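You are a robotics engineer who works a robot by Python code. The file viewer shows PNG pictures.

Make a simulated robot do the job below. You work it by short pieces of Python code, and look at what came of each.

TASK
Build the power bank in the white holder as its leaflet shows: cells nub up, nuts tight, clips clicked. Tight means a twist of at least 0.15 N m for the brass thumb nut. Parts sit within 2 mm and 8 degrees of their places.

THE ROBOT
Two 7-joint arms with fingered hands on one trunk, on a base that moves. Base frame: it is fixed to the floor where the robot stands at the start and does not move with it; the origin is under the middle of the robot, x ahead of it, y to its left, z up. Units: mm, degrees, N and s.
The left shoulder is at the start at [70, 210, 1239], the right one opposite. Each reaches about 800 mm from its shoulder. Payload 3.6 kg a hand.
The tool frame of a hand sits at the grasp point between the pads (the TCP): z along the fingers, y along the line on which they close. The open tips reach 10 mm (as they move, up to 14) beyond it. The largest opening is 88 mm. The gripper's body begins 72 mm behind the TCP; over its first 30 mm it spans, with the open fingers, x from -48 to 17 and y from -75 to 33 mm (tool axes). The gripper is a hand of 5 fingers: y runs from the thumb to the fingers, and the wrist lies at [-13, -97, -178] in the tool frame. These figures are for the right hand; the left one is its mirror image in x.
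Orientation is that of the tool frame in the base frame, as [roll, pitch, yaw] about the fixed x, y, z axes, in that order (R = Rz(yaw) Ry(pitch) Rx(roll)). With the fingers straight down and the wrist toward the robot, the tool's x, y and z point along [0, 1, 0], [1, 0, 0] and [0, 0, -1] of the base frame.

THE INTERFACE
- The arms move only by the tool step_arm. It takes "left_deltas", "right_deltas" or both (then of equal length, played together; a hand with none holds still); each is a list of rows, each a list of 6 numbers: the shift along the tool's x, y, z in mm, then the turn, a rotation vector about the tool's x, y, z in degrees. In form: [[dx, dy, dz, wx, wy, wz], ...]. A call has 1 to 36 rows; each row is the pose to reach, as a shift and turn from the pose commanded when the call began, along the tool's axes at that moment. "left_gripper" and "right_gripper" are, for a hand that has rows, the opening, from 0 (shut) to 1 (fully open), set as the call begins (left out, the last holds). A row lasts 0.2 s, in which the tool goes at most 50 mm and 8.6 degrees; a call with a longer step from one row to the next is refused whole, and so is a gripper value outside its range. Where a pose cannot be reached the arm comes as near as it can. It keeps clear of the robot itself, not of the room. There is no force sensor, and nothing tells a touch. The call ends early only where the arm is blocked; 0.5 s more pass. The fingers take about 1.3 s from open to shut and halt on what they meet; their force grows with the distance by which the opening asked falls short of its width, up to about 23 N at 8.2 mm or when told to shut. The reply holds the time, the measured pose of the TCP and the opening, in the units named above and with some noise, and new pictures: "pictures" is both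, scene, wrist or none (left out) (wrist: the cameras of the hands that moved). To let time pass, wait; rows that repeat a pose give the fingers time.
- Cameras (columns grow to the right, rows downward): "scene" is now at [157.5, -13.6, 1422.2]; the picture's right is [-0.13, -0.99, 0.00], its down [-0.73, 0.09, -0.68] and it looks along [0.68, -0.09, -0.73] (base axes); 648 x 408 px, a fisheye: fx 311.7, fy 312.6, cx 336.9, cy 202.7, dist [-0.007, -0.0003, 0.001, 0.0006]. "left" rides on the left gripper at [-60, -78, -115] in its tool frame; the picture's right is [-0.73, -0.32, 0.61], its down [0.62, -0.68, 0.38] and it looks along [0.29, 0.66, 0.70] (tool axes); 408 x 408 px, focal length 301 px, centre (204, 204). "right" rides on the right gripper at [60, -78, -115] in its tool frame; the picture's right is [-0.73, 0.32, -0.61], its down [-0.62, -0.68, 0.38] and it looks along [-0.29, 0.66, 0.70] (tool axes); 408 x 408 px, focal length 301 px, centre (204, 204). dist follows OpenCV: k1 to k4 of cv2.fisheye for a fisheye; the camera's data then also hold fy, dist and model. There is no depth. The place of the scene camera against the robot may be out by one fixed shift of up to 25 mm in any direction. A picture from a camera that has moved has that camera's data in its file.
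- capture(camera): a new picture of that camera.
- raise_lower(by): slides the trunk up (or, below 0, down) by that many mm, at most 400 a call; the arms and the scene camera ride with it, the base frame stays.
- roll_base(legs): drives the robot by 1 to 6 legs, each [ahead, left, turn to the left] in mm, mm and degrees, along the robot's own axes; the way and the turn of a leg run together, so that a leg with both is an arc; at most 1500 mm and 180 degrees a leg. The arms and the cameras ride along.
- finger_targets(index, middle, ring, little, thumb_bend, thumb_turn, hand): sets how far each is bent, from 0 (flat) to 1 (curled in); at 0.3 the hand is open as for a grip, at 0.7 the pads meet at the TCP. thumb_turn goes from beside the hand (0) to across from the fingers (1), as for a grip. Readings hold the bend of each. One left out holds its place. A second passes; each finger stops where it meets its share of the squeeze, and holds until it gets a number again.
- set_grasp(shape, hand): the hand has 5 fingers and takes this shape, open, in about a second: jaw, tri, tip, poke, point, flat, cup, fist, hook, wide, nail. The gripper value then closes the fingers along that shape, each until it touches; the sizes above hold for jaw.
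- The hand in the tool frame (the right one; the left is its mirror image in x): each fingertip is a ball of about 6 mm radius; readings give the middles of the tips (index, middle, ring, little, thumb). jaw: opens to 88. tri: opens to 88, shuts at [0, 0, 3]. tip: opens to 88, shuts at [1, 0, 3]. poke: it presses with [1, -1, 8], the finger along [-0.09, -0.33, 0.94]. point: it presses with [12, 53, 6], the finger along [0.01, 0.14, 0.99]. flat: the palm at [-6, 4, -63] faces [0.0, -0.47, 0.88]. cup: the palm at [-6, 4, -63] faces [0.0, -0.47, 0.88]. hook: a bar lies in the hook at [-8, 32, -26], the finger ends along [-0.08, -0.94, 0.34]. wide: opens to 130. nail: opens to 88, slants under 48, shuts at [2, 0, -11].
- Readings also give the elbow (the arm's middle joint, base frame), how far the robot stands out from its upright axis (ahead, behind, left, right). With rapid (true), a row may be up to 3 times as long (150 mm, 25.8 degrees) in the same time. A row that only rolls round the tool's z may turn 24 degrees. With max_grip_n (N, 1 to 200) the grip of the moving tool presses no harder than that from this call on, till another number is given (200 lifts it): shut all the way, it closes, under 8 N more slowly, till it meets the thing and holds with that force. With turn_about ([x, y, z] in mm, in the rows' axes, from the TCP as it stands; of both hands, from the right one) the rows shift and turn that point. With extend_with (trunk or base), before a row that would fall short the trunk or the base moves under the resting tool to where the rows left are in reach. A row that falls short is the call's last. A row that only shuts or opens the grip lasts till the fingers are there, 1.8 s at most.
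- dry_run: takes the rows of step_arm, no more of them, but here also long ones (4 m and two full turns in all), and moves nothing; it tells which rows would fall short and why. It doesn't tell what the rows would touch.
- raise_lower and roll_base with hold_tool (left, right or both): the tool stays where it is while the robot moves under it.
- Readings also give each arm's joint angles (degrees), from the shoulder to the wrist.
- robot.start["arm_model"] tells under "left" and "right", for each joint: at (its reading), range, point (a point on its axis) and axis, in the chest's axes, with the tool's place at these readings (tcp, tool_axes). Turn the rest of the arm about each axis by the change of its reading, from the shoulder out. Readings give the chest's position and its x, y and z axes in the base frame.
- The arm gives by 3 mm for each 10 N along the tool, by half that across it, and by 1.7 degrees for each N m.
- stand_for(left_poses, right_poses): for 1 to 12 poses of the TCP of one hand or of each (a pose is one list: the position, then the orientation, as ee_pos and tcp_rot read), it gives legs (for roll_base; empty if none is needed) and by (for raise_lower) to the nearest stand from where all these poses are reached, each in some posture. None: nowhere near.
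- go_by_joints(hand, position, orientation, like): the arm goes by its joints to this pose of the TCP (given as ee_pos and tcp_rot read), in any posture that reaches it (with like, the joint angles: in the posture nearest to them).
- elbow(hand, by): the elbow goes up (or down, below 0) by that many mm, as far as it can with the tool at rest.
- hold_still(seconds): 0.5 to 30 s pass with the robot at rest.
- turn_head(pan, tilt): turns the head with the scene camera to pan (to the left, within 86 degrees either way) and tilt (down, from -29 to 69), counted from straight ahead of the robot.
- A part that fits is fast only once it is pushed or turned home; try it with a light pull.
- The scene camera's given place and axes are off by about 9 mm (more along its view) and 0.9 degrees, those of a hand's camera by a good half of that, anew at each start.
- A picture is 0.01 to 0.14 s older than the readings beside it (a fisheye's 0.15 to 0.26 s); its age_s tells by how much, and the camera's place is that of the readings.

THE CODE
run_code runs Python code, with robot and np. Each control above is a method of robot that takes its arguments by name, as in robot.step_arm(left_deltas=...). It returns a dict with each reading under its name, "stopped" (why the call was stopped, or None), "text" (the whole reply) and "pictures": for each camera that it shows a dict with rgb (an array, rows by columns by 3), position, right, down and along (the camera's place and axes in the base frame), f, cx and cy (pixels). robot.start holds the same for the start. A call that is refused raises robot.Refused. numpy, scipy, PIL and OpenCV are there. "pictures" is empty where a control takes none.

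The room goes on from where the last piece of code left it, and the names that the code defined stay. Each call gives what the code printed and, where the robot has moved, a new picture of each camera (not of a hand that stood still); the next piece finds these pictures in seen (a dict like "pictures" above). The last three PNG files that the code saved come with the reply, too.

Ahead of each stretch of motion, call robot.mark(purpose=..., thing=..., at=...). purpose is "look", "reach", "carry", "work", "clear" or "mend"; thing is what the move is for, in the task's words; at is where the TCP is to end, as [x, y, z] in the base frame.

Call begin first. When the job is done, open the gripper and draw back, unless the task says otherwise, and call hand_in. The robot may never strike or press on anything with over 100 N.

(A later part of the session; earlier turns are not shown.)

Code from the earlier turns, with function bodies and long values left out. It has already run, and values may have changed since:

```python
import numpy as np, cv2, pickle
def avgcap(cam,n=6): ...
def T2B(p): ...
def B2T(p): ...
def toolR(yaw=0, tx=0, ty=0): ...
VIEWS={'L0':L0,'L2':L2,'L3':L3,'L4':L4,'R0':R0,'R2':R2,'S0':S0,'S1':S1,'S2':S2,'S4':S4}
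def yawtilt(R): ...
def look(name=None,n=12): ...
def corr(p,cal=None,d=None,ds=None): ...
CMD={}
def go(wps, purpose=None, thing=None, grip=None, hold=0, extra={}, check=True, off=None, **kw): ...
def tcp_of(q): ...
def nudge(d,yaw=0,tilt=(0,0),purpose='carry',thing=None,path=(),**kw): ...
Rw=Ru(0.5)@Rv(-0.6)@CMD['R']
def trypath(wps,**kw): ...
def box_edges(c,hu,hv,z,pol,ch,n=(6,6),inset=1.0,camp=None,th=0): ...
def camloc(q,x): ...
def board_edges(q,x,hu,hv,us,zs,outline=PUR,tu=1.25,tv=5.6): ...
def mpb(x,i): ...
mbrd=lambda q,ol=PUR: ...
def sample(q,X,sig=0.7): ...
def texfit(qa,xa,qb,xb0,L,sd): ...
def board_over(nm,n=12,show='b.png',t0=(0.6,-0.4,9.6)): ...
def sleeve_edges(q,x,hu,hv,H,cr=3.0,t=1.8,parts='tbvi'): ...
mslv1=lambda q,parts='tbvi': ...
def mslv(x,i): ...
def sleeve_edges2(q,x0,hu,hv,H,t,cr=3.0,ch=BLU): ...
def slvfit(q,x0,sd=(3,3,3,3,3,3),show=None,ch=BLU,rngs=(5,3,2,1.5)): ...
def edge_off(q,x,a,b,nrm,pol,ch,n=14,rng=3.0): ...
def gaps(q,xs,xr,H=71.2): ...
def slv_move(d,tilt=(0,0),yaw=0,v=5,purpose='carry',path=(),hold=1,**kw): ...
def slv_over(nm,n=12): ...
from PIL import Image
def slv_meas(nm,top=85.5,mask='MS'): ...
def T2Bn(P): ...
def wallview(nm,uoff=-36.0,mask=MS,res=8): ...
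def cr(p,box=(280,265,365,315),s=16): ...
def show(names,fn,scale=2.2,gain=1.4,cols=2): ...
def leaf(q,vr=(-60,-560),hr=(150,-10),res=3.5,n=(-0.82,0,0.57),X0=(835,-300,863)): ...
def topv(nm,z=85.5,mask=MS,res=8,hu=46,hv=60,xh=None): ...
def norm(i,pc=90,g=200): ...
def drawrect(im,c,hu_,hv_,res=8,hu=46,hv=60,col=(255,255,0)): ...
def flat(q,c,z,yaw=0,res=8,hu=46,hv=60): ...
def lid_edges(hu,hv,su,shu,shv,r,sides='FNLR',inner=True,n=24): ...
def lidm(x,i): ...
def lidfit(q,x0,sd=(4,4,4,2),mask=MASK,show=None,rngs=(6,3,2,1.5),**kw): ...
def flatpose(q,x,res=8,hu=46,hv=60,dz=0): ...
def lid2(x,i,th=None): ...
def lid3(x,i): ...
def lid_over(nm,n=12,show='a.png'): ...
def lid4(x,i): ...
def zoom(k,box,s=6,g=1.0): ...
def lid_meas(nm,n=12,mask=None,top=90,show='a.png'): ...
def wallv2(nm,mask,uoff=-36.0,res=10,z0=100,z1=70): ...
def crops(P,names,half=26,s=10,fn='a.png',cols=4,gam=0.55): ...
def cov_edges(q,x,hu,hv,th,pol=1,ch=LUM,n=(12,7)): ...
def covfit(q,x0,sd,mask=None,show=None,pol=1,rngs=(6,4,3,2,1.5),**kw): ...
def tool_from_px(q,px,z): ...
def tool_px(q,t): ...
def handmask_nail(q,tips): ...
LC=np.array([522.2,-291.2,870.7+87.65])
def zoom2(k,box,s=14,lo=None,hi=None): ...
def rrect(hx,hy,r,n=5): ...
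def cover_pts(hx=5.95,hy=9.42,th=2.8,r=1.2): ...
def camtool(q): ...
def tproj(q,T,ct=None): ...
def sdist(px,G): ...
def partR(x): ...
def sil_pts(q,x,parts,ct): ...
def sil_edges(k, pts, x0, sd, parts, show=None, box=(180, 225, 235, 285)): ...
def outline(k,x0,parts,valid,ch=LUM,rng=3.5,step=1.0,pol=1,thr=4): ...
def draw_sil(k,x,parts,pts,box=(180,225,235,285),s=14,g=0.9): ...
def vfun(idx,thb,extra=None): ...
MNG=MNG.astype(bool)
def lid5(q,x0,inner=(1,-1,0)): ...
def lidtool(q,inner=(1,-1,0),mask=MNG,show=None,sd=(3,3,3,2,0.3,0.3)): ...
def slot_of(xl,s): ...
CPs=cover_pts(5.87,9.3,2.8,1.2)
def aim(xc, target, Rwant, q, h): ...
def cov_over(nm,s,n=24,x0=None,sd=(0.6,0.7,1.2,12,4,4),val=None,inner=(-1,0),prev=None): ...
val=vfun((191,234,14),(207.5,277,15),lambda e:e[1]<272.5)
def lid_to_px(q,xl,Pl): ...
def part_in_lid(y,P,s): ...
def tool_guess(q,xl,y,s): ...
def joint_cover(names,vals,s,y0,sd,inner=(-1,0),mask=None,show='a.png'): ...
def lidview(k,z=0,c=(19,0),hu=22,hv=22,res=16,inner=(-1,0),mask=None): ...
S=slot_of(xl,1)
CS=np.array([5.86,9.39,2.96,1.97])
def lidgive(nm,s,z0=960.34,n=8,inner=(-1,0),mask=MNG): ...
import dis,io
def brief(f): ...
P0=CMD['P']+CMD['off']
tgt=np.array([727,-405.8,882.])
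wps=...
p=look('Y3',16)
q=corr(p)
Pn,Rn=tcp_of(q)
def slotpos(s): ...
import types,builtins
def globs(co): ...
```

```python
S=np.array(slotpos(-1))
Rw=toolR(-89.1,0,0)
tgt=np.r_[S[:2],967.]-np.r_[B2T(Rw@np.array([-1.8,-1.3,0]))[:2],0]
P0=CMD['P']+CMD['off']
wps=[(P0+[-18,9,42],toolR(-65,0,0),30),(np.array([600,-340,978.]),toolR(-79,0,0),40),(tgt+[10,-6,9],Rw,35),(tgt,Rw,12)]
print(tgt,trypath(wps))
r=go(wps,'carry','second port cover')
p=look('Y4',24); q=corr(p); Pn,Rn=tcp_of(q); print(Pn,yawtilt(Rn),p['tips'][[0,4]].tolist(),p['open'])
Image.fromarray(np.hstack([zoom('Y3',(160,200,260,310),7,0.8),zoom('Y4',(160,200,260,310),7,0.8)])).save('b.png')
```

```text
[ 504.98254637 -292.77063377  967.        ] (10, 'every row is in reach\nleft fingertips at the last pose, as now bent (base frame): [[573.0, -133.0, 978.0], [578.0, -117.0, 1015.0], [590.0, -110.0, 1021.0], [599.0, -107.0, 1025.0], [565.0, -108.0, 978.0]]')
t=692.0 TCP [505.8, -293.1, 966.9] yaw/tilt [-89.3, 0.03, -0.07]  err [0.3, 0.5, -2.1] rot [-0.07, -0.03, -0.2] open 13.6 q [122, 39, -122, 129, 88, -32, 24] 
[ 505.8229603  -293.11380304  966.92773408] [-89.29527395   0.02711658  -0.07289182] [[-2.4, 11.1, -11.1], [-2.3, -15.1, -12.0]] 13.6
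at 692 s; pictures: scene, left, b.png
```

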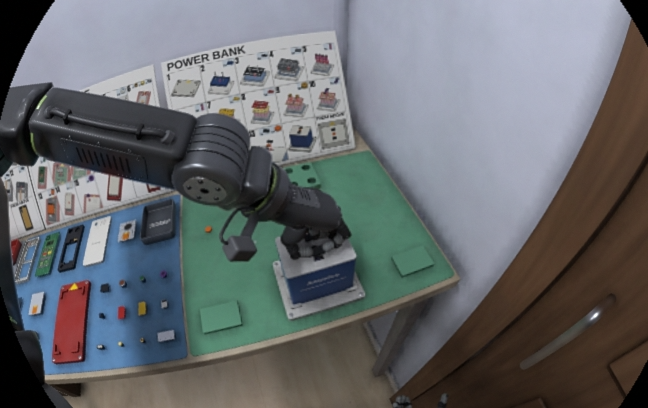

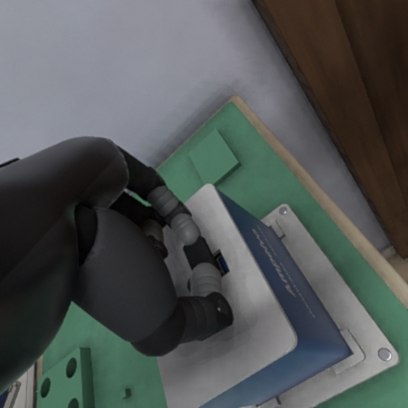

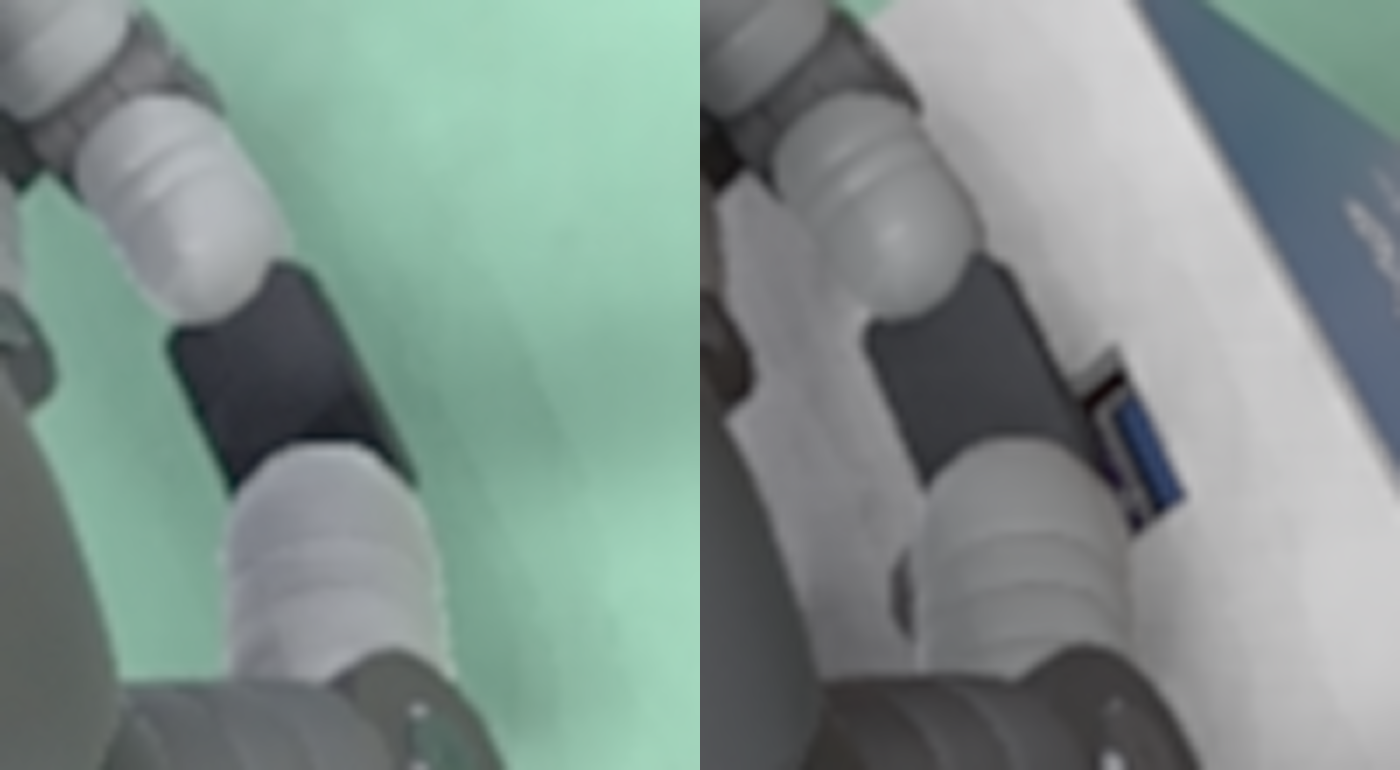

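```python
brief(val); brief(sil_edges); brief(partR); brief(outline)
xl=lidtool(q,inner=(),mask=MNG,show='c.png'); Sx=slot_of(xl,-1); print('slot in tool',(Rn.T@T2B(Sx-Pn)).round(2))
vG=vfun((186,232,13.5),(205.5,278,17))
x,xl,Sx,q=cov_over('Y4',-1,n=0,x0=(-1.7,-1.5,-8.6,0,0,0),sd=(1.0,1.0,1.5,12,4,4),val=vG,inner=())
```

```text
## v np hypot|self e 0 binary_subsc idx 0 binary_subsc - e 1 binary_subsc idx 1 binary_subsc - call2 idx 2 binary_subsc compare_op:bool(<) pop_jump_if_:to L1 np hypot|self e 0 binary_subsc thb 0 binary_subsc - e 1 binary_subsc thb 1 binary_subsc - call2 thb 2 binary_subsc compare_op:bool(<) pop_jump_if_:to L1 e 1 binary_subsc thb 1 binary_subsc compare_op:bool(>) pop_jump_if_:to L2 abs e 0 binary_subsc thb 0 binary_subsc - call1 thb 2 binary_subsc compare_op:bool(<) pop_jump_if_:to L2 return_const:False extra pop_jump_if_:to L3 True return_value extra e call1 return_value
## sil_edges corr VIEWS k binary_subsc call1 ->q; camtool q call1 ->ct; np array|self x0 float call2 ->x0; np array|self sd float call2 ->sd; ct parts pts q sd x0 build_tuple <code> make_functio set_function:closure ->f; least_squares f x0 'soft_l1' sd ('loss', 'x_scale') call4 ->s, s; jac ->J; np linalg inv|self J T J @ call1 ->cov; print k 'tool pose' s x round|self 2 call1 tolist|self call0 'sd' np sqrt|self np diag|self cov call1 call1 round|self 2 call1 tolist|self call0 'rms px %.2f' np sqrt|self np mean|self s fun None len pts call1 binary_slice 2 ** call1 call1 0.25 * % 'n' len pts call1 call8 s x return_value
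## partR Rot from_euler 'yxz' x 3 6 binary_slice True ('degrees',) call3 as_matrix|self call0 return_value
## outline corr VIEWS k binary_subsc call1 ->q; camtool q call1 ->ct; sil_pts q np array|self x0 float call2 parts, ct call4 0 binary_subsc ->px, px; ConvexHull px call1 vertices binary_subsc ->h; q 'rgb' binary_subsc astype|self np float32 call1 np array|self ch np float32 call2 @ ->I; np vstack|self h h None 1 binary_slice build_list call1 ->h; np r_ 0 np cumsum|self np linalg norm|self np diff|self h 0 ('axis',) call2 1 ('axis',) call2 call1 build_tuple binary_subsc ->L; build_list ->out; np arange|self rng unary_negati rng 0.01 + 0.1 call3 ->t; np arange|self 0 L -1 binary_subsc step call3 get_iter extended_arg for_iter:to L8 ->s; L h build_tuple <code> make_functio set_function:closure ->g; g s call1 ->c; g s 1 + call1 g s 1 - call1 - ->d; np array|self d 1 binary_subsc d 0 binary_subsc unary_negati build_list call1 ->n; n np linalg norm|self n call1 /= ->n; np dot|self n c h mean|self 0 call1 - call2 0 compare_op:bool(<) pop_jump_if_:to L2 n unary_negati ->n; c t None None build_slice None build_tuple binary_subsc n * + ->P; cv2 remap|self I P None None build_slice 0 build_tuple binary_subsc astype|self np float32 call1 None binary_subsc P None None build_slice 1 build_tuple binary_subsc astype|self np float32 call1 None binary_subsc cv2 INTER_CUBIC call4 0 binary_subsc ->v; pol np convolve|self np gradient|self v 0.1 call2 np ones|self 7 call1 7 / 'same' call3 * ->gr; np argmax|self gr 4 -4 binary_slice call1 4 + ->i; P i binary_subsc ->e; gr i binary_subsc thr compare_op:bool(>) pop_jump_if_:to L3 extended_arg jump_backwar:to L1 valid e call1 to_bool pop_jump_if_:to L4 extended_arg jump_backwar:to L1 4 i swap copy compare_op:bool(<) pop_jump_if_:to L6 len t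 call1 5 - compare_op:bool(<) pop_jump_if_:to L5 extended_arg jump_backwar:to L1 jump_forward:to L7 extended_arg jump_backwar:to L1 out append|self e call1 extended_arg jump_backwar:to L1 end_for np array|self out call1 return_value
lid pose [522.69, -291.93, 958.22, 0.93, -0.11, 0.1] n 48/49 mad 0.06 sd [0.08, 0.06, 0.15] | rel TCP [16.87, 1.18, -8.71] hand yaw [-89.3, 0.03, -0.07]
slot in tool [-2.16 -0.91  8.67]
[[-2.4, 11.1, -11.1], [-2.3, -15.1, -12.0]]
lid pose [522.69, -291.93, 958.22, 0.93, -0.11, 0.1] n 48/49 mad 0.06 sd [0.08, 0.06, 0.15] | rel TCP [16.87, 1.18, -8.71] hand yaw [-89.3, 0.03, -0.07]
Y4 tool pose [-1.73, -2.26, -9.14, 6.31, -5.25, -2.1] sd [0.26, 0.52, 0.57, 2.53, 2.83, 1.4] rms px 0.38 n 61
Y4 tool pose [-1.6, -1.65, -8.62, 12.11, -3.51, -2.65] sd [0.25, 0.39, 0.44, 2.44, 3.15, 1.54] rms px 0.38 n 62
slot in tool [-2.16 -0.91  8.67] | top - slot [ 0.54  0.77 17.29] plug bottom - slot [ 1.67  0.51 12.12] cover yaw/tilt [-86.6  12.1  -3.6]
at 692 s; pictures: c.png, a.png
```

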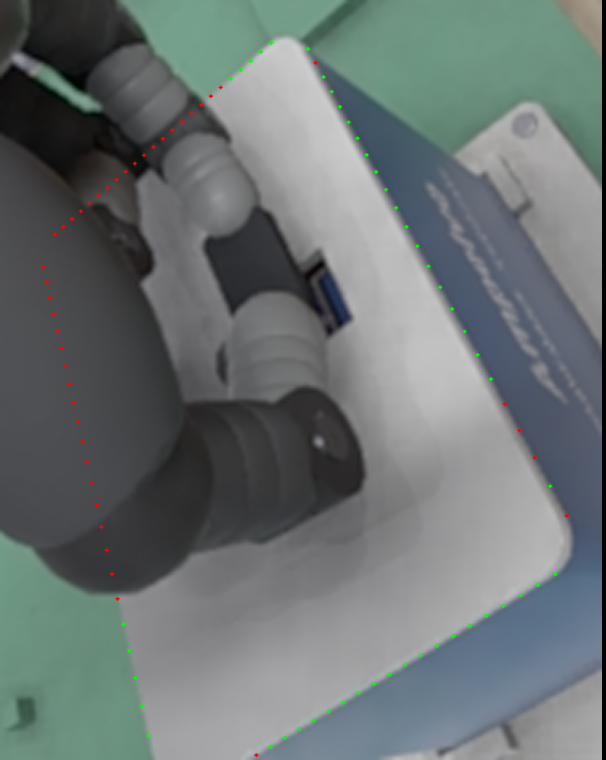

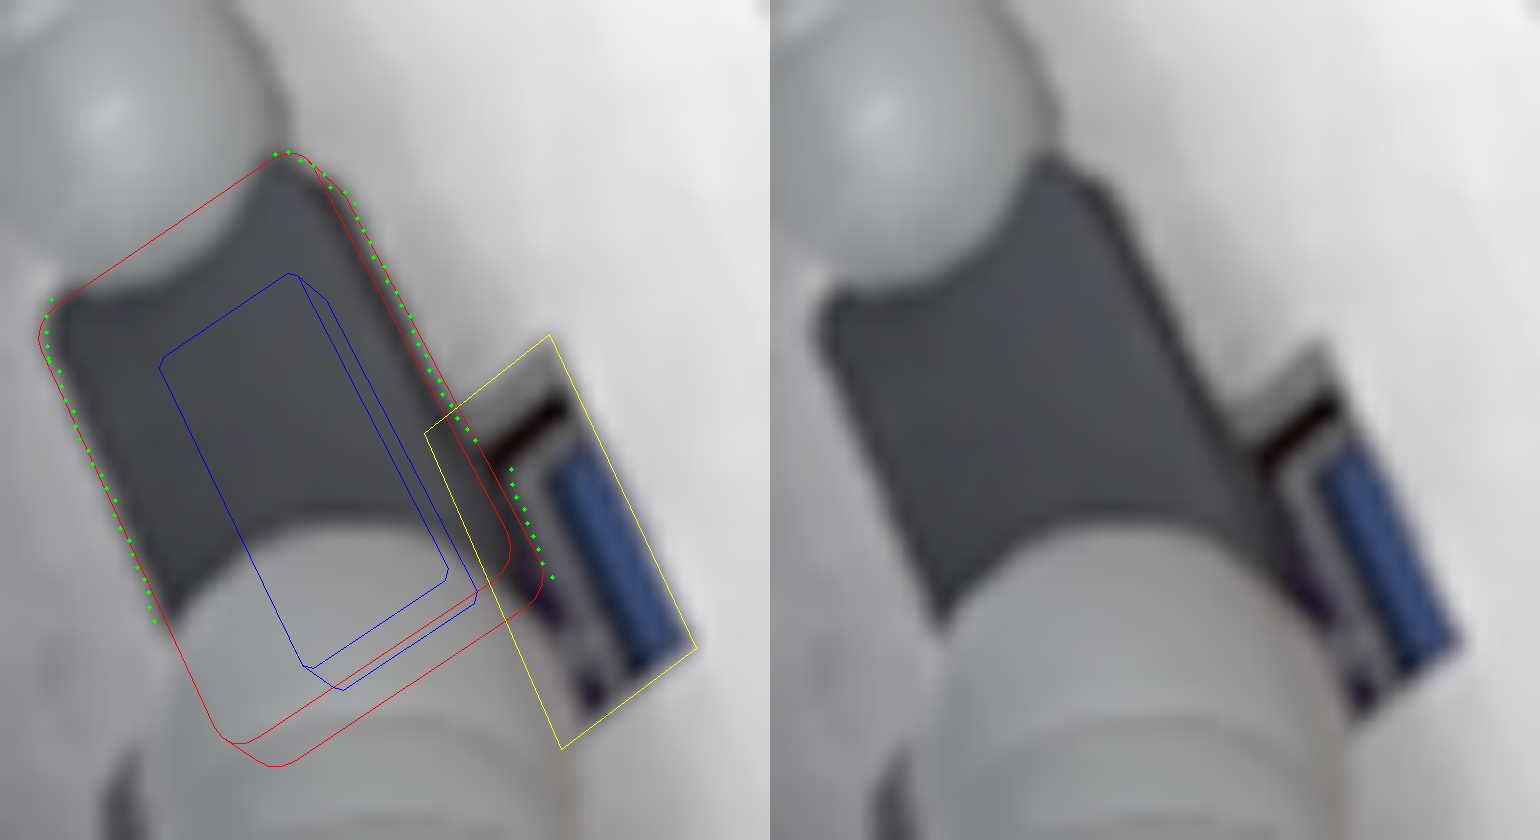

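```python
vG2=vfun((186,232,13.5),(205.5,278,17),lambda e: not(e[0]>212 and e[1]>254))
ims=[]
for k,vv,th in (('Y2',vG,1.0),('Y3',vG,2),('Y4',vG2,4)):
    x0=np.array((-1.5,-1.6,-9.0,0,0,0.)); xx=x0
    for it in range(3):
        pts=outline(k,xx,CPs,vv,rng=3 if it==0 else 2,thr=th)
        xx=sil_edges(k,pts,x0,(1.0,1.0,1.5,12,4,4),CPs)
    ims.append(draw_sil(k,xx,CPs,pts,box=(178,228,226,278),s=10))
Image.fromarray(np.hstack(ims)).save('a.png')
Image.fromarray(np.hstack([zoom(k,(178,228,226,278),10,0.7) for k in ('Y2','Y3','Y4')])).save('b.png')
sc=avgcap('scene',16)[0]; VIEWS['SCY4']=sc
im=np.clip(sc['rgb'],0,255).astype(np.uint8)[225:285,285:345]
Image.fromarray(im).resize((900,900),Image.BICUBIC).save('c.png')
```

```text
Y2 tool pose [-1.62, -1.84, -9.55, 7.13, -0.41, -1.49] sd [0.21, 0.52, 0.47, 1.96, 2.26, 1.13] rms px 0.15 n 61
Y2 tool pose [-1.64, -1.75, -9.5, 8.0, -0.01, -1.62] sd [0.2, 0.51, 0.44, 2.01, 2.37, 1.18] rms px 0.17 n 63
Y2 tool pose [-1.54, -1.7, -9.31, 8.02, -0.62, -1.4] sd [0.2, 0.51, 0.45, 2.11, 2.38, 1.18] rms px 0.17 n 62
Y3 tool pose [-1.45, -2.47, -8.12, 9.73, -7.49, -0.12] sd [0.2, 0.5, 0.42, 2.47, 3.64, 1.7] rms px 0.32 n 68
Y3 tool pose [-1.68, -2.86, -8.17, 15.63, -9.06, 0.94] sd [0.31, 0.36, 0.52, 2.45, 4.09, 1.89] rms px 0.33 n 70
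Y3 tool pose [-1.8, -3.03, -8.29, 16.95, -7.64, 0.31] sd [0.3, 0.43, 0.5, 2.29, 3.99, 1.86] rms px 0.42 n 73
Y4 tool pose [-0.99, -0.9, -7.76, 10.71, -3.66, -1.03] sd [0.22, 0.48, 0.42, 2.31, 3.32, 1.68] rms px 0.17 n 51
Y4 tool pose [-0.98, -1.03, -7.8, 9.89, -3.82, -0.8] sd [0.23, 0.47, 0.44, 2.26, 3.09, 1.61] rms px 0.17 n 50
Y4 tool pose [-0.95, -0.96, -7.75, 10.31, -3.43, -0.83] sd [0.22, 0.47, 0.43, 2.34, 3.12, 1.64] rms px 0.16 n 50
at 692 s; pictures: a.png, b.png, c.png
```

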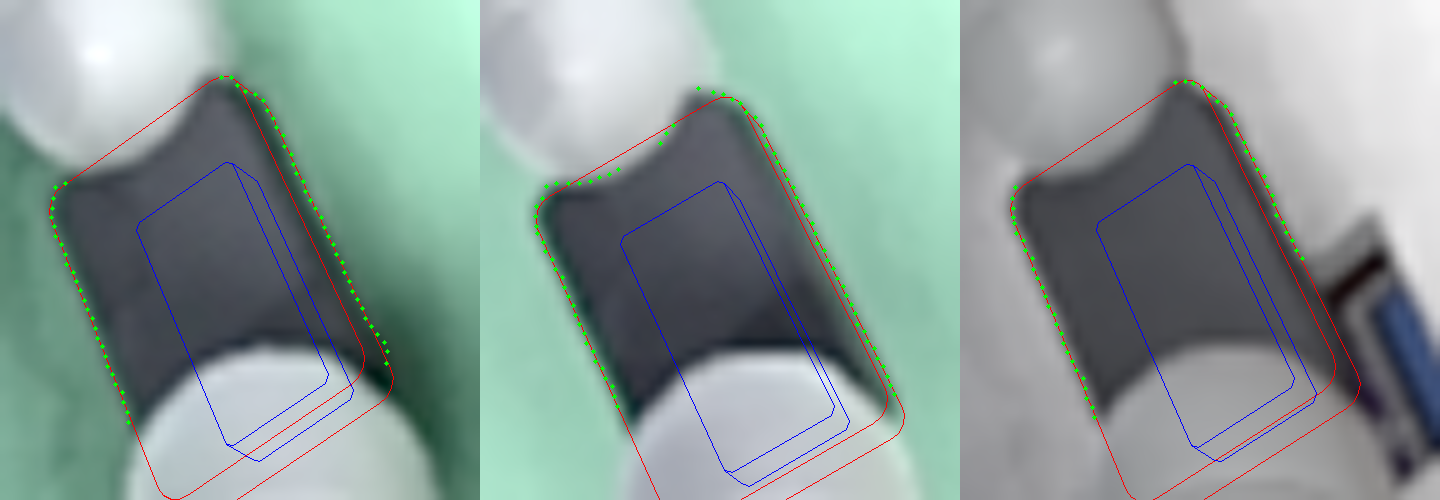

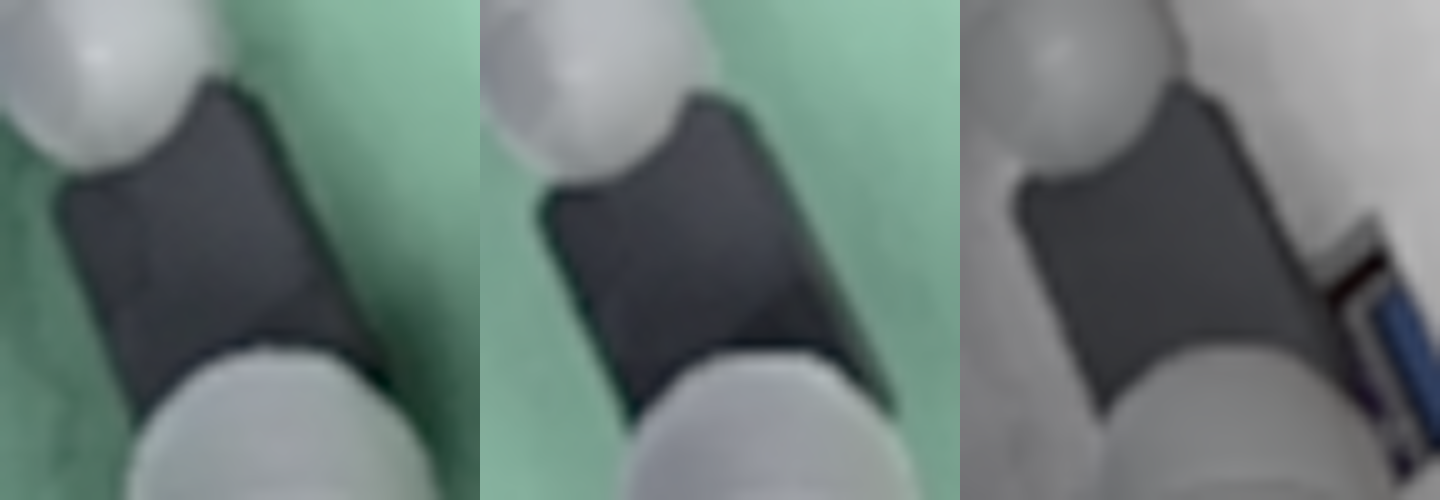

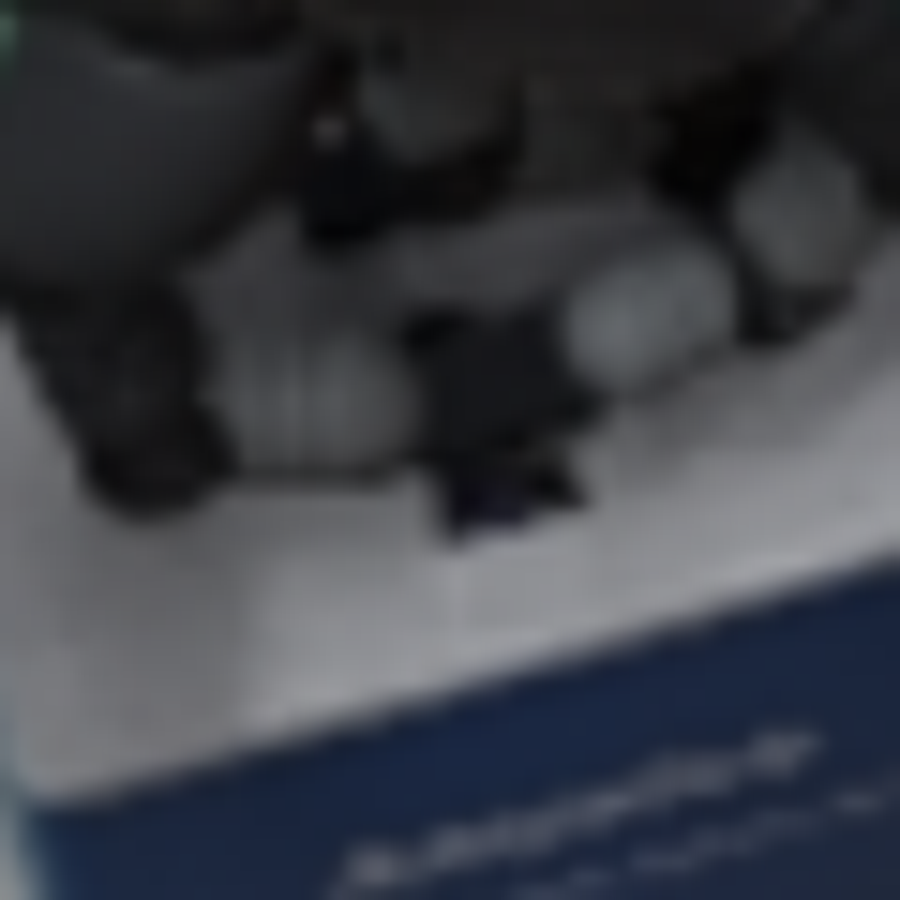

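```python
print([ (np.ptp(np.array(c),axis=0)).round(2) for c in CPs], CS)
CP2=cover_pts(*CS)
vO=vfun((182,222,14),(209.5,291,17))
for k in ('X9','X10','X11','X12','X13','X14','X15','X16'):
    print(k,VIEWS[k]['open'],tcp_of(corr(VIEWS[k]))[0].round(1),yawtilt(tcp_of(corr(VIEWS[k]))[1]).round(1))
Image.fromarray(np.vstack([np.hstack([zoom(k,(170,215,245,300),5,0.8) for k in ks]) for ks in (('X9','X10','X11','X12'),('X13','X14','X15','X16'))])).save('b.png')
```

```text
[array([11.74, 18.6 ,  2.8 ]), array([ 6. , 13.6,  2.5])] [5.86 9.39 2.96 1.97]
X9 29.1 [ 541.8 -293.3  957.1] [-90.2 -24.   -0.3]
X10 29.1 [ 542.9 -292.6  964.9] [-89.    0.1  -0.2]
X11 0.0 [ 544.2 -293.5  963. ] [-89.    0.   -0.2]
X12 0.0 [ 545.3 -292.2  957.3] [-89.1   0.1  -0.5]
X13 0.0 [ 544.9 -292.3  956.6] [-89.    0.1  -0.6]
X14 28.0 [ 546.3 -292.7  954.1] [-89.1   0.   -0.2]
X15 14.0 [ 544.8 -292.2  956.6] [-89.    0.1  -0.1]
X16 13.6 [ 544.6 -292.4  956.7] [-89.    0.   -0.1]
at 692 s; pictures: b.png
```

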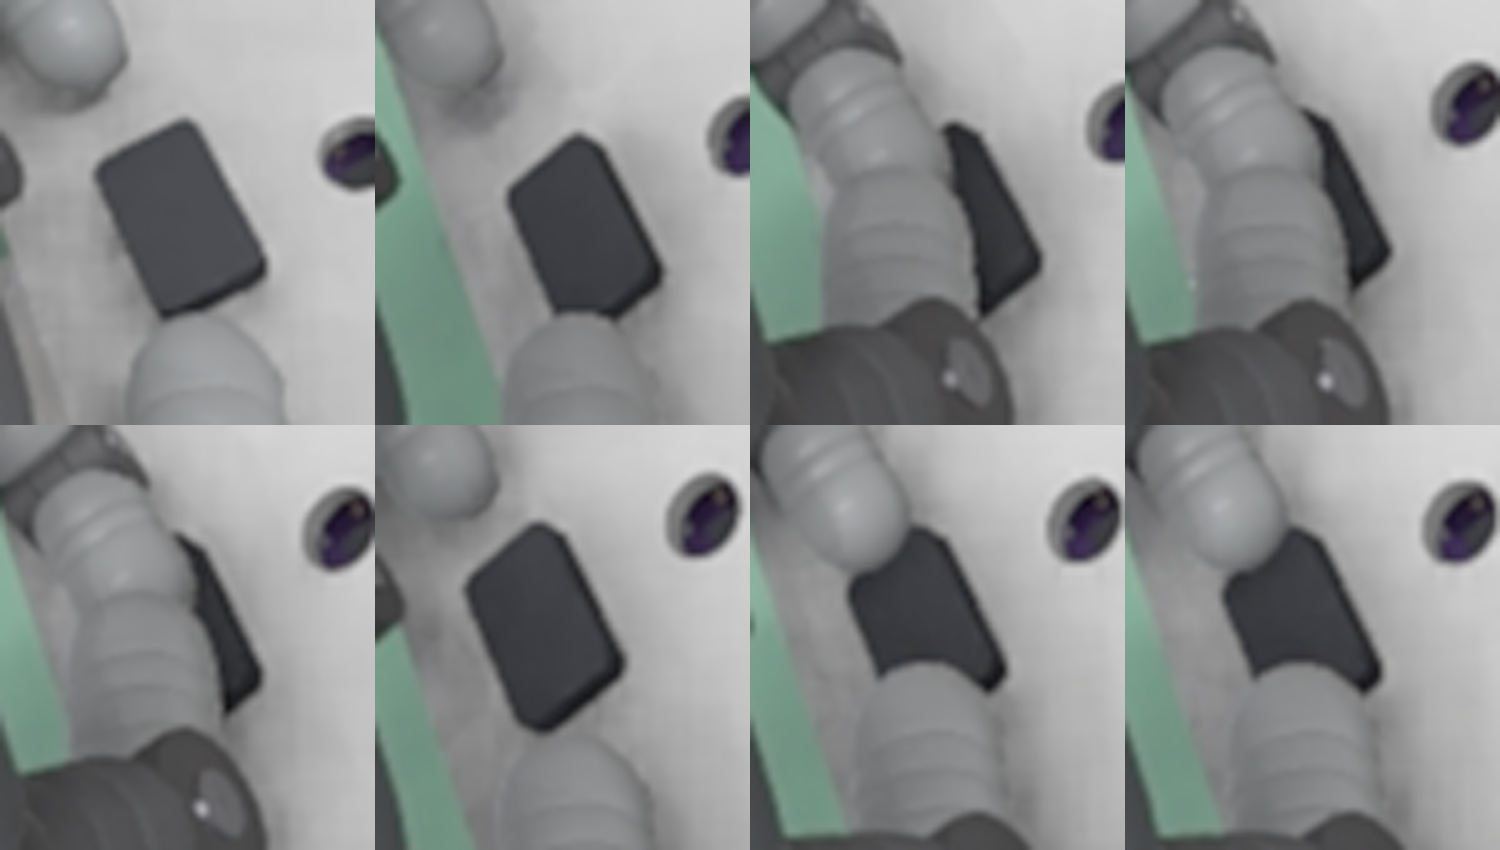

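```python
ims=[]
def silfit(k,x0,vv,parts,sd=(1.0,1.0,1.5,12,4,4),th=4):
    import contextlib
    x0=np.array(x0,float); xx=x0
    for it in range(3):
        pts=outline(k,xx,parts,vv,rng=3 if it==0 else 2,thr=th)
        if it<2:
            with contextlib.redirect_stdout(io.StringIO()): xx=sil_edges(k,pts,x0,sd,parts)
        else: xx=sil_edges(k,pts,x0,sd,parts)
    return xx,pts
for k in ('X15','X16'):
    qq=corr(VIEWS[k]); Pk,Rk=tcp_of(qq); xlk=lidtool(qq,inner=(-1,0),mask=MNG); t_=Rk.T@T2B(slot_of(xlk,1)-Pk)
    print(k,'truth top in tool',(t_-[0,0,3.45]).round(2))
    for vv in (vG,vG2):
        xx,pts=silfit(k,t_.tolist()[:2]+[t_[2]-3.45,0,0,0],vv,CP2)
    ims.append(draw_sil(k,xx,CP2,pts,box=(178,228,226,278),s=10))
xx,pts=silfit('Y4',(-1.3,-1.4,-8.3,0,0,0),vG2,CP2)
ims.append(draw_sil('Y4',xx,CP2,pts,box=(178,228,226,278),s=10))
Image.fromarray(np.hstack(ims)).save('a.png')
Image.fromarray(np.hstack([zoom(k,(178,228,226,278),10,0.7) for k in ('X15','X16','Y4')])).save('b.png')
```

```text
lid pose [523.01, -291.64, 959.31, 0.84, 0.04, 0.09] n 86/89 mad 0.08 sd [0.04, 0.05, 0.11] | rel TCP [-21.74, 0.58, 2.71] hand yaw [-89.0, 0.06, -0.1]
X15 truth top in tool [-2.69 -0.9  -6.13]
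X15 tool pose [-2.73, -1.16, -6.51, 0.93, 1.55, -2.2] sd [0.27, 0.45, 0.61, 1.48, 0.7, 0.39] rms px 0.36 n 75
X15 tool pose [-2.47, -0.64, -5.85, 2.39, 1.66, -2.13] sd [0.26, 0.6, 0.58, 1.63, 2.35, 1.25] rms px 0.40 n 58
lid pose [522.96, -291.77, 959.05, 0.84, -0.05, 0.11] n 86/89 mad 0.08 sd [0.04, 0.05, 0.12] | rel TCP [-21.64, 0.58, 2.37] hand yaw [-88.98, 0.04, -0.1]
X16 truth top in tool [-2.58 -0.9  -5.79]
X16 tool pose [-2.27, -0.49, -5.41, 4.02, 1.52, -1.77] sd [0.24, 0.4, 0.55, 1.64, 0.78, 0.42] rms px 0.40 n 75
X16 tool pose [-2.23, -0.18, -5.31, 5.16, 3.38, -2.58] sd [0.25, 0.65, 0.57, 2.01, 2.96, 1.5] rms px 0.41 n 60
Y4 tool pose [-0.86, -0.37, -7.64, 10.45, -2.94, -0.85] sd [0.23, 0.46, 0.44, 2.67, 2.91, 1.55] rms px 0.16 n 50
at 692 s; pictures: a.png, b.png
```

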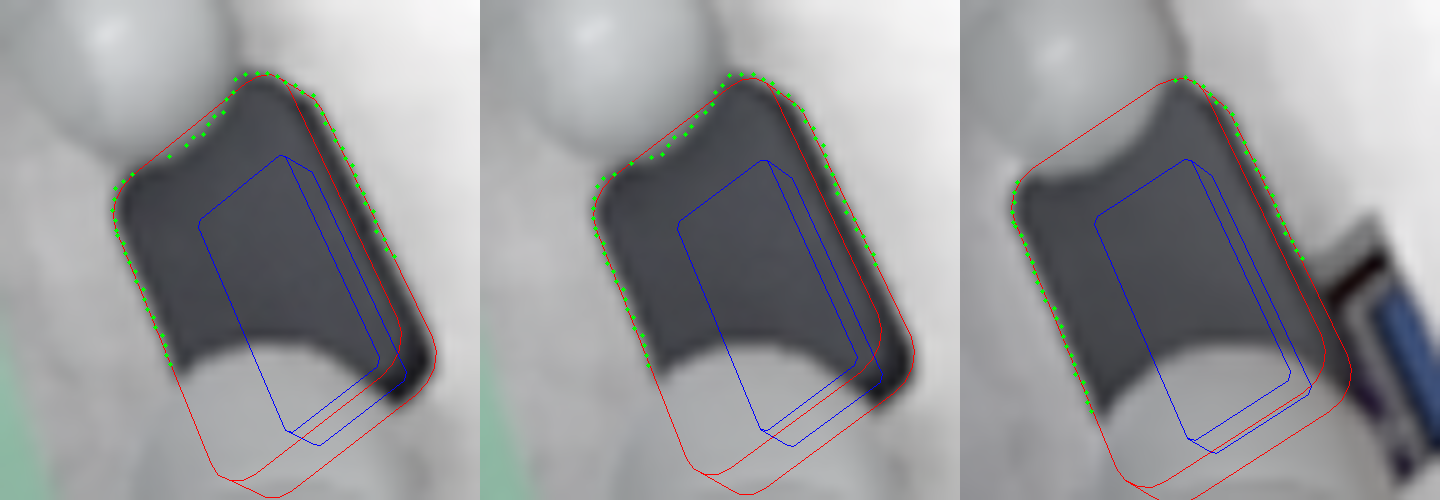

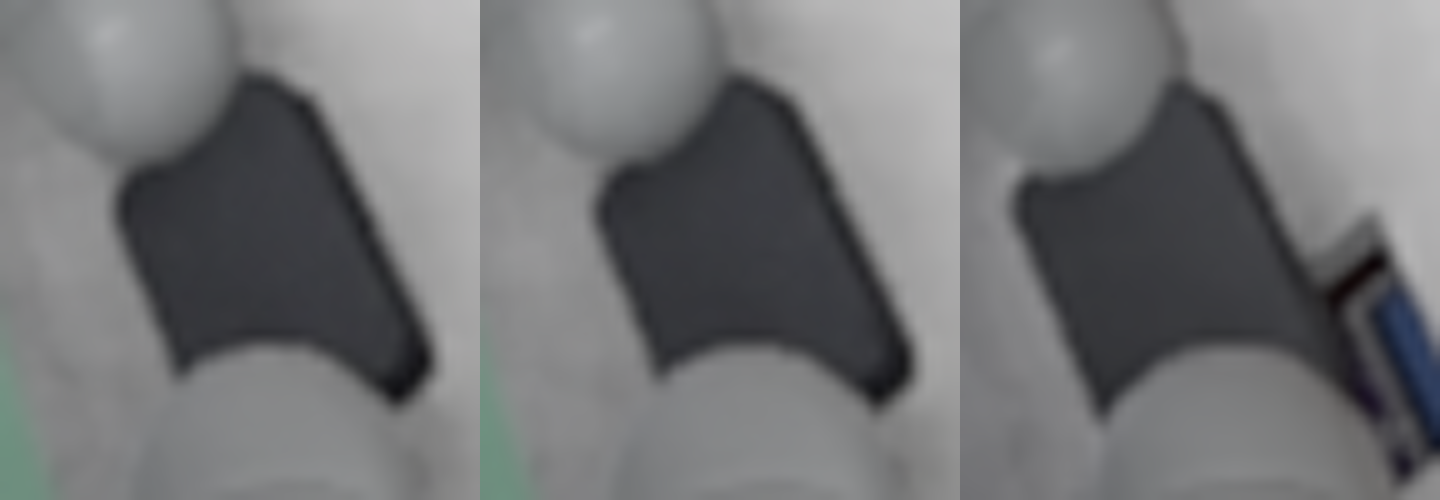

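```python
q=corr(VIEWS['Y4']); Pn,Rn=tcp_of(q)
xx,pts=silfit('Y4',(-1.3,-0.9,-8.3,0,0,0),vG2,CP2,sd=(1.0,0.25,1.5,12,3,3))
xc=xx.copy(); xc[3]-=1.5; xc[4]*=0.5; xc[5]=0.0
xl=lidtool(q,inner=(),mask=MNG); Sx=slot_of(xl,-1)
d,dR=aim(xc,Sx,toolR(xl[3]-90,0,0),q,7.5)
Rnew=dR@CMD['R']; print(xc.round(2),d.round(2),yawtilt(Rnew).round(2))
P0=CMD['P']+CMD['off']
wps=[(P0+d,Rnew,6)]
print(trypath(wps,w=4))
r=go(wps,'carry','second port cover',w=4)
x,xl,Sx,q=cov_over('Y5',-1,n=24,x0=xx,sd=(1.0,0.25,1.5,12,3,3),val=vG2,inner=())
```

```text
Y4 tool pose [-1.06, -0.82, -8.19, 7.1, -4.16, -0.92] sd [0.18, 0.24, 0.42, 2.43, 2.26, 1.28] rms px 0.15 n 49
lid pose [522.69, -291.93, 958.22, 0.93, -0.11, 0.1] n 48/49 mad 0.06 sd [0.08, 0.06, 0.15] | rel TCP [16.87, 1.18, -8.71] hand yaw [-89.3, 0.03, -0.07]
[-1.06 -0.82 -8.19  5.6  -2.08  0.  ] [-1.91  0.35 -9.45] [-89.08  -5.62   2.16]
(3, 'every row is in reach\nleft fingertips at the last pose, as now bent (base frame): [[573.0, -133.0, 968.0], [581.0, -118.0, 1004.0], [594.0, -111.0, 1009.0], [603.0, -107.0, 1012.0], [564.0, -108.0, 970.0]]')
t=693.1 TCP [504.4, -290.9, 957.0] yaw/tilt [-89.45, -5.18, 2.07]  err [0.8, 2.3, -2.5] rot [-0.08, -0.44, -0.38] open 13.0 q [119, 39, -121, 126, 98, -33, 16] 
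[[-3.0, 12.4, -8.6], [-2.2, -14.0, -11.8]]
lid pose [523.19, -289.76, 958.01, 0.9, 0.03, 0.18] n 48/48 mad 0.06 sd [0.07, 0.06, 0.14] | rel TCP [18.78, 1.13, 1.01] hand yaw [-89.45, -5.18, 2.07]
Y5 tool pose [-1.29, -0.76, -7.76, 9.84, -0.42, 1.37] sd [0.21, 0.24, 0.37, 1.53, 2.55, 1.49] rms px 0.29 n 54
Y5 tool pose [-1.27, -0.81, -7.77, 9.3, -0.9, 1.76] sd [0.19, 0.23, 0.33, 1.43, 2.26, 1.32] rms px 0.25 n 54
slot in tool [-0.34 -0.87 -1.01] | top - slot [-0.31 -0.32  6.81] plug bottom - slot [ 0.07 -0.23  1.53] cover yaw/tilt [-91.1   4.1   1. ]
at 693 s; pictures: scene, left, a.png
```

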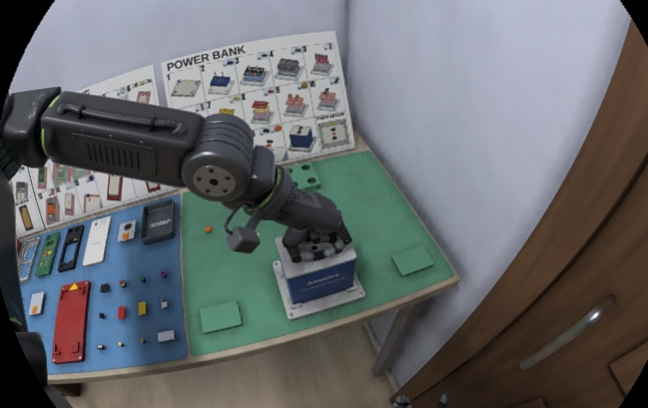

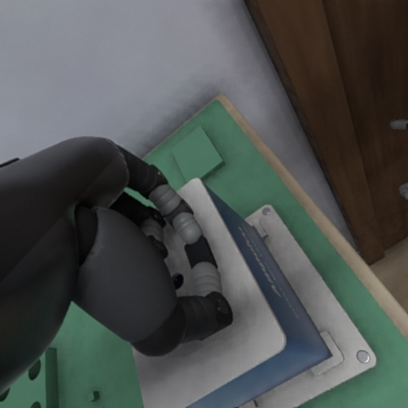

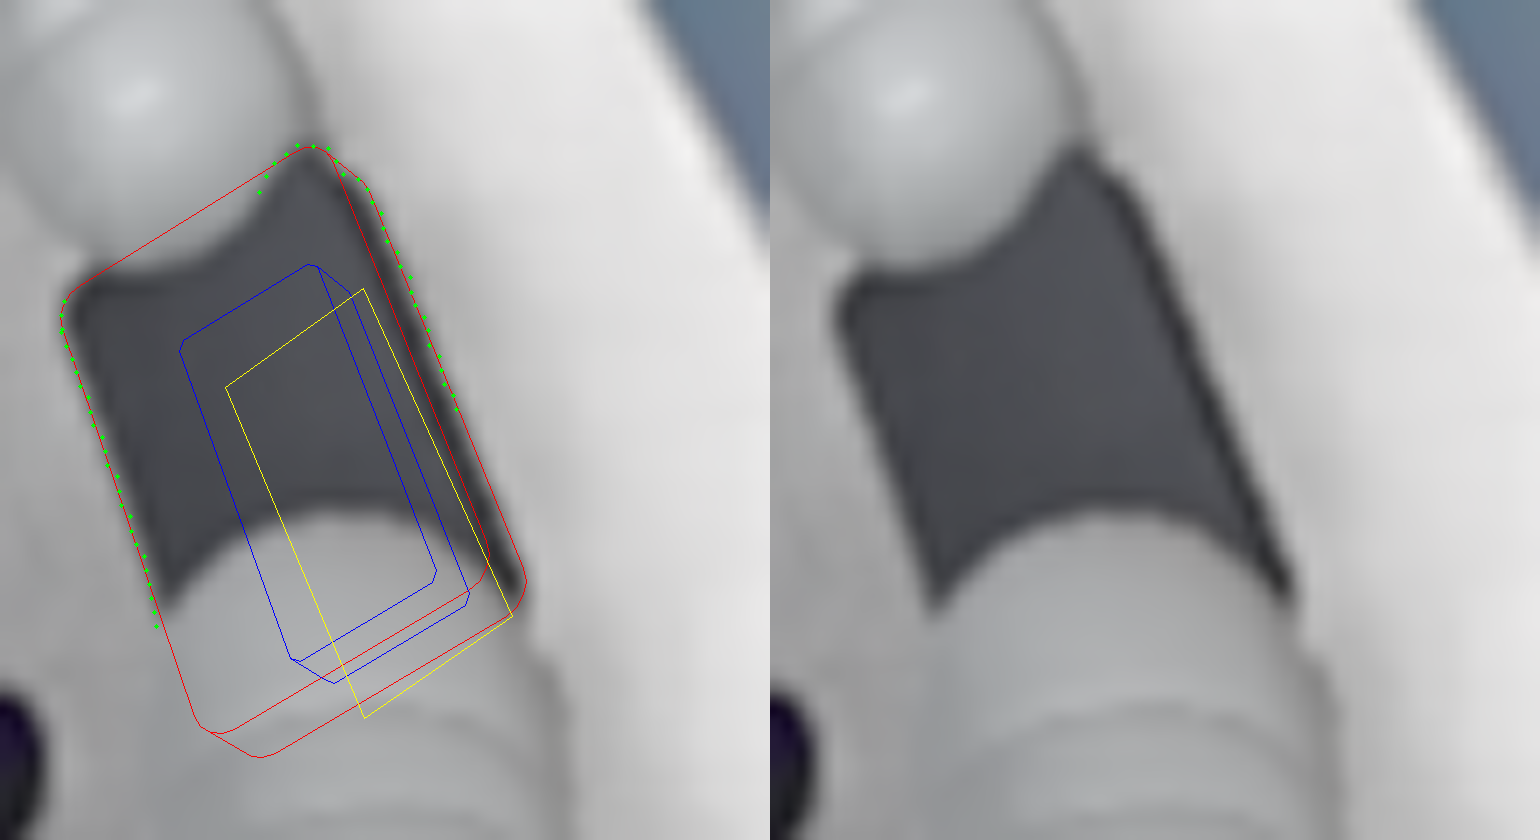

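```python
vG3=vfun((188.5,231.5,13.0),(205,277,16.3))
def cover_vs(k,s,vv,x0=(-1.3,-0.9,-7.8,8,0,0),sd=(1.0,0.25,1.5,12,3,3),parts=None,inner=()):
    parts=parts or CP2
    qq=corr(VIEWS[k]); Pk,Rk=tcp_of(qq); xl_=lidtool(qq,inner=inner,mask=MNG); S_=slot_of(xl_,s)
    xx_,pts_=silfit(k,x0,vv,parts,sd=sd)
    top=Pk+B2T(Rk@xx_[:3]); Rc=Rk@partR(xx_); bot=top+B2T(Rc@np.array([0,0,5.3]))
    print('slot in tool',(Rk.T@T2B(S_-Pk)).round(2),'| top-slot',(top-S_).round(2),'plug-slot',(bot-S_).round(2),'cover yaw/tilt',yawtilt(Rc).round(1),'lid yaw',round(xl_[3]-90,1))
    Image.fromarray(np.hstack([draw_sil(k,xx_,parts,pts_),zoom(k,(180,225,235,285),14,0.9)])).save('a.png')
    return xx_,xl_,S_,qq
xx,xl,Sx,q=cover_vs('Y5',-1,vG3,parts=CPs)
xx,xl,Sx,q=cover_vs('Y5',-1,vG3)
```

```text
lid pose [523.19, -289.76, 958.01, 0.9, 0.03, 0.18] n 48/48 mad 0.06 sd [0.07, 0.06, 0.14] | rel TCP [18.78, 1.13, 1.01] hand yaw [-89.45, -5.18, 2.07]
Y5 tool pose [-1.2, -0.7, -7.65, 9.1, -1.09, 1.83] sd [0.17, 0.3, 0.36, 1.78, 1.8, 0.96] rms px 0.19 n 63
slot in tool [-0.34 -0.87 -1.01] | top-slot [-0.25 -0.42  6.68] plug-slot [ 0.11 -0.35  1.39] cover yaw/tilt [-91.2   3.9   0.8] lid yaw -89.1
lid pose [523.19, -289.76, 958.01, 0.9, 0.03, 0.18] n 48/48 mad 0.06 sd [0.07, 0.06, 0.14] | rel TCP [18.78, 1.13, 1.01] hand yaw [-89.45, -5.18, 2.07]
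Y5 tool pose [-1.4, -0.71, -8.14, 7.6, -1.59, 2.15] sd [0.18, 0.3, 0.42, 2.08, 1.84, 1.04] rms px 0.19 n 61
slot in tool [-0.34 -0.87 -1.01] | top-slot [-0.41 -0.43  7.19] plug-slot [-0.19 -0.41  1.89] cover yaw/tilt [-91.4   2.3   0.3] lid yaw -89.1
at 693 s; pictures: a.png
```

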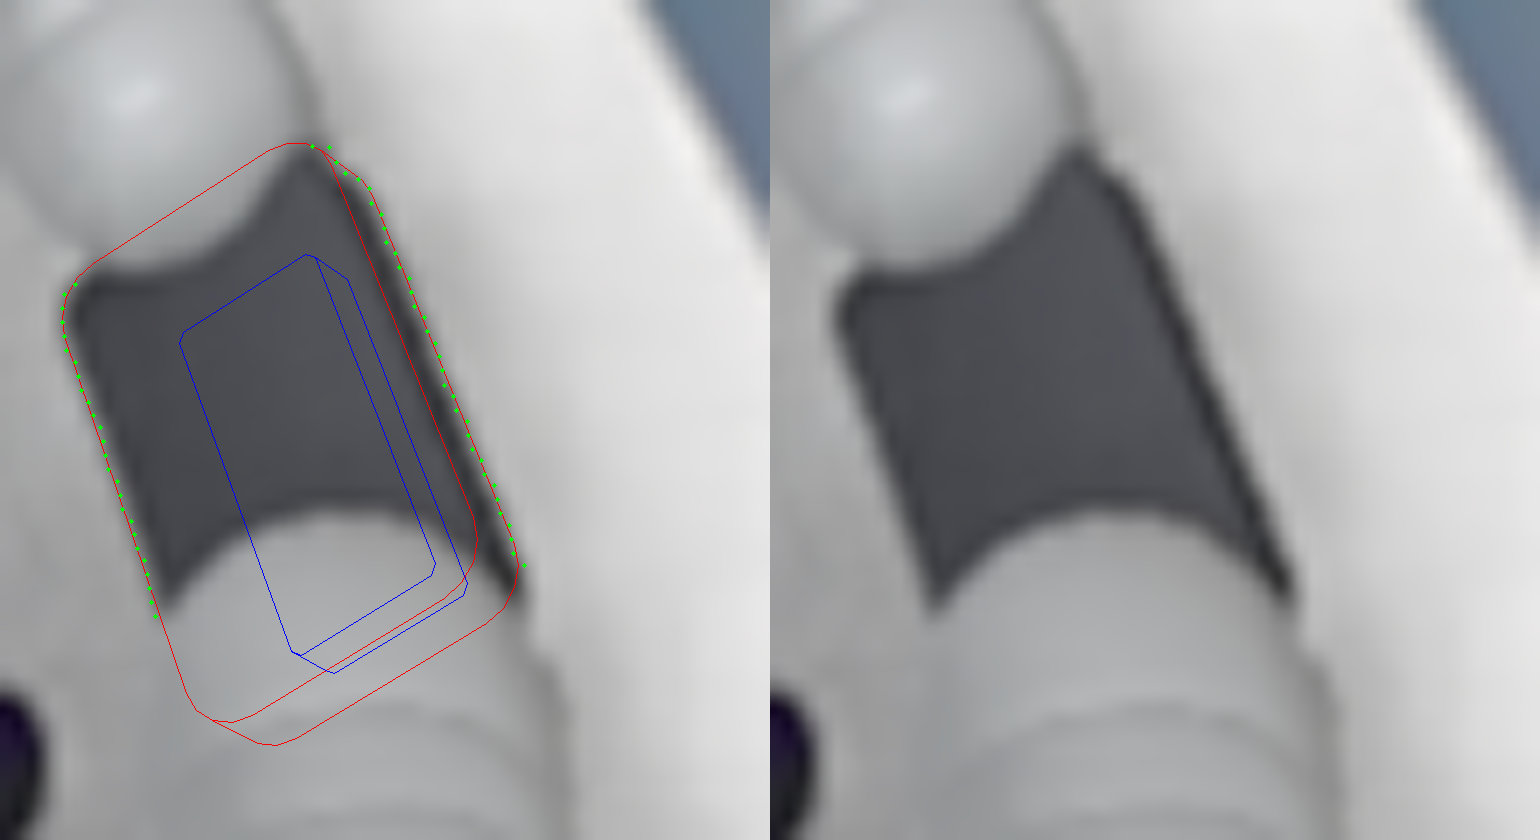

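```python
xc=np.array([-1.3,-0.72,-7.9,7.2,-1.6,2.2])
d,dR=aim(xc,Sx,toolR(xl[3]-90,0,0),q,6.3)
Rnew=dR@CMD['R']; print(d.round(2),yawtilt(Rnew).round(2))
P0=CMD['P']+CMD['off']
wps=[(P0+d,Rnew,2),(P0+d+[0,0,-2.0],Rnew,1.2)]
r=go(wps,'carry','second port cover',w=2.5)
look('Y6',24); xx,xl,Sx,q=cover_vs('Y6',-1,vG3); print(CMD['P'],VIEWS['Y6']['open'])
```

```text
[ 0.07  0.39 -0.65] [-86.75  -7.58   1.96]
t=694.0 TCP [505.5, -292.4, 954.9] yaw/tilt [-86.95, -7.56, 1.83]  err [1.8, 0.4, -2.0] rot [-0.13, -0.02, -0.2] open 12.9 q [120, 39, -122, 125, 99, -31, 18] 
lid pose [523.99, -291.3, 957.39, 0.96, 0.03, 0.15] n 44/45 mad 0.07 sd [0.07, 0.05, 0.14] | rel TCP [18.52, 1.11, 2.51] hand yaw [-86.95, -7.56, 1.83]
Y6 tool pose [-1.46, -0.81, -8.12, 9.1, -3.54, 3.67] sd [0.16, 0.24, 0.38, 2.34, 1.82, 1.02] rms px 0.21 n 64
slot in tool [-0.8  -0.9  -2.45] | top-slot [ 0.11 -0.26  5.69] plug-slot [ 0.24 -0.46  0.4 ] cover yaw/tilt [-90.1   1.4  -2.2] lid yaw -89.0
[ 503.6497415  -292.83069029  956.89955409] 12.9
at 694 s; pictures: scene, a.png
```

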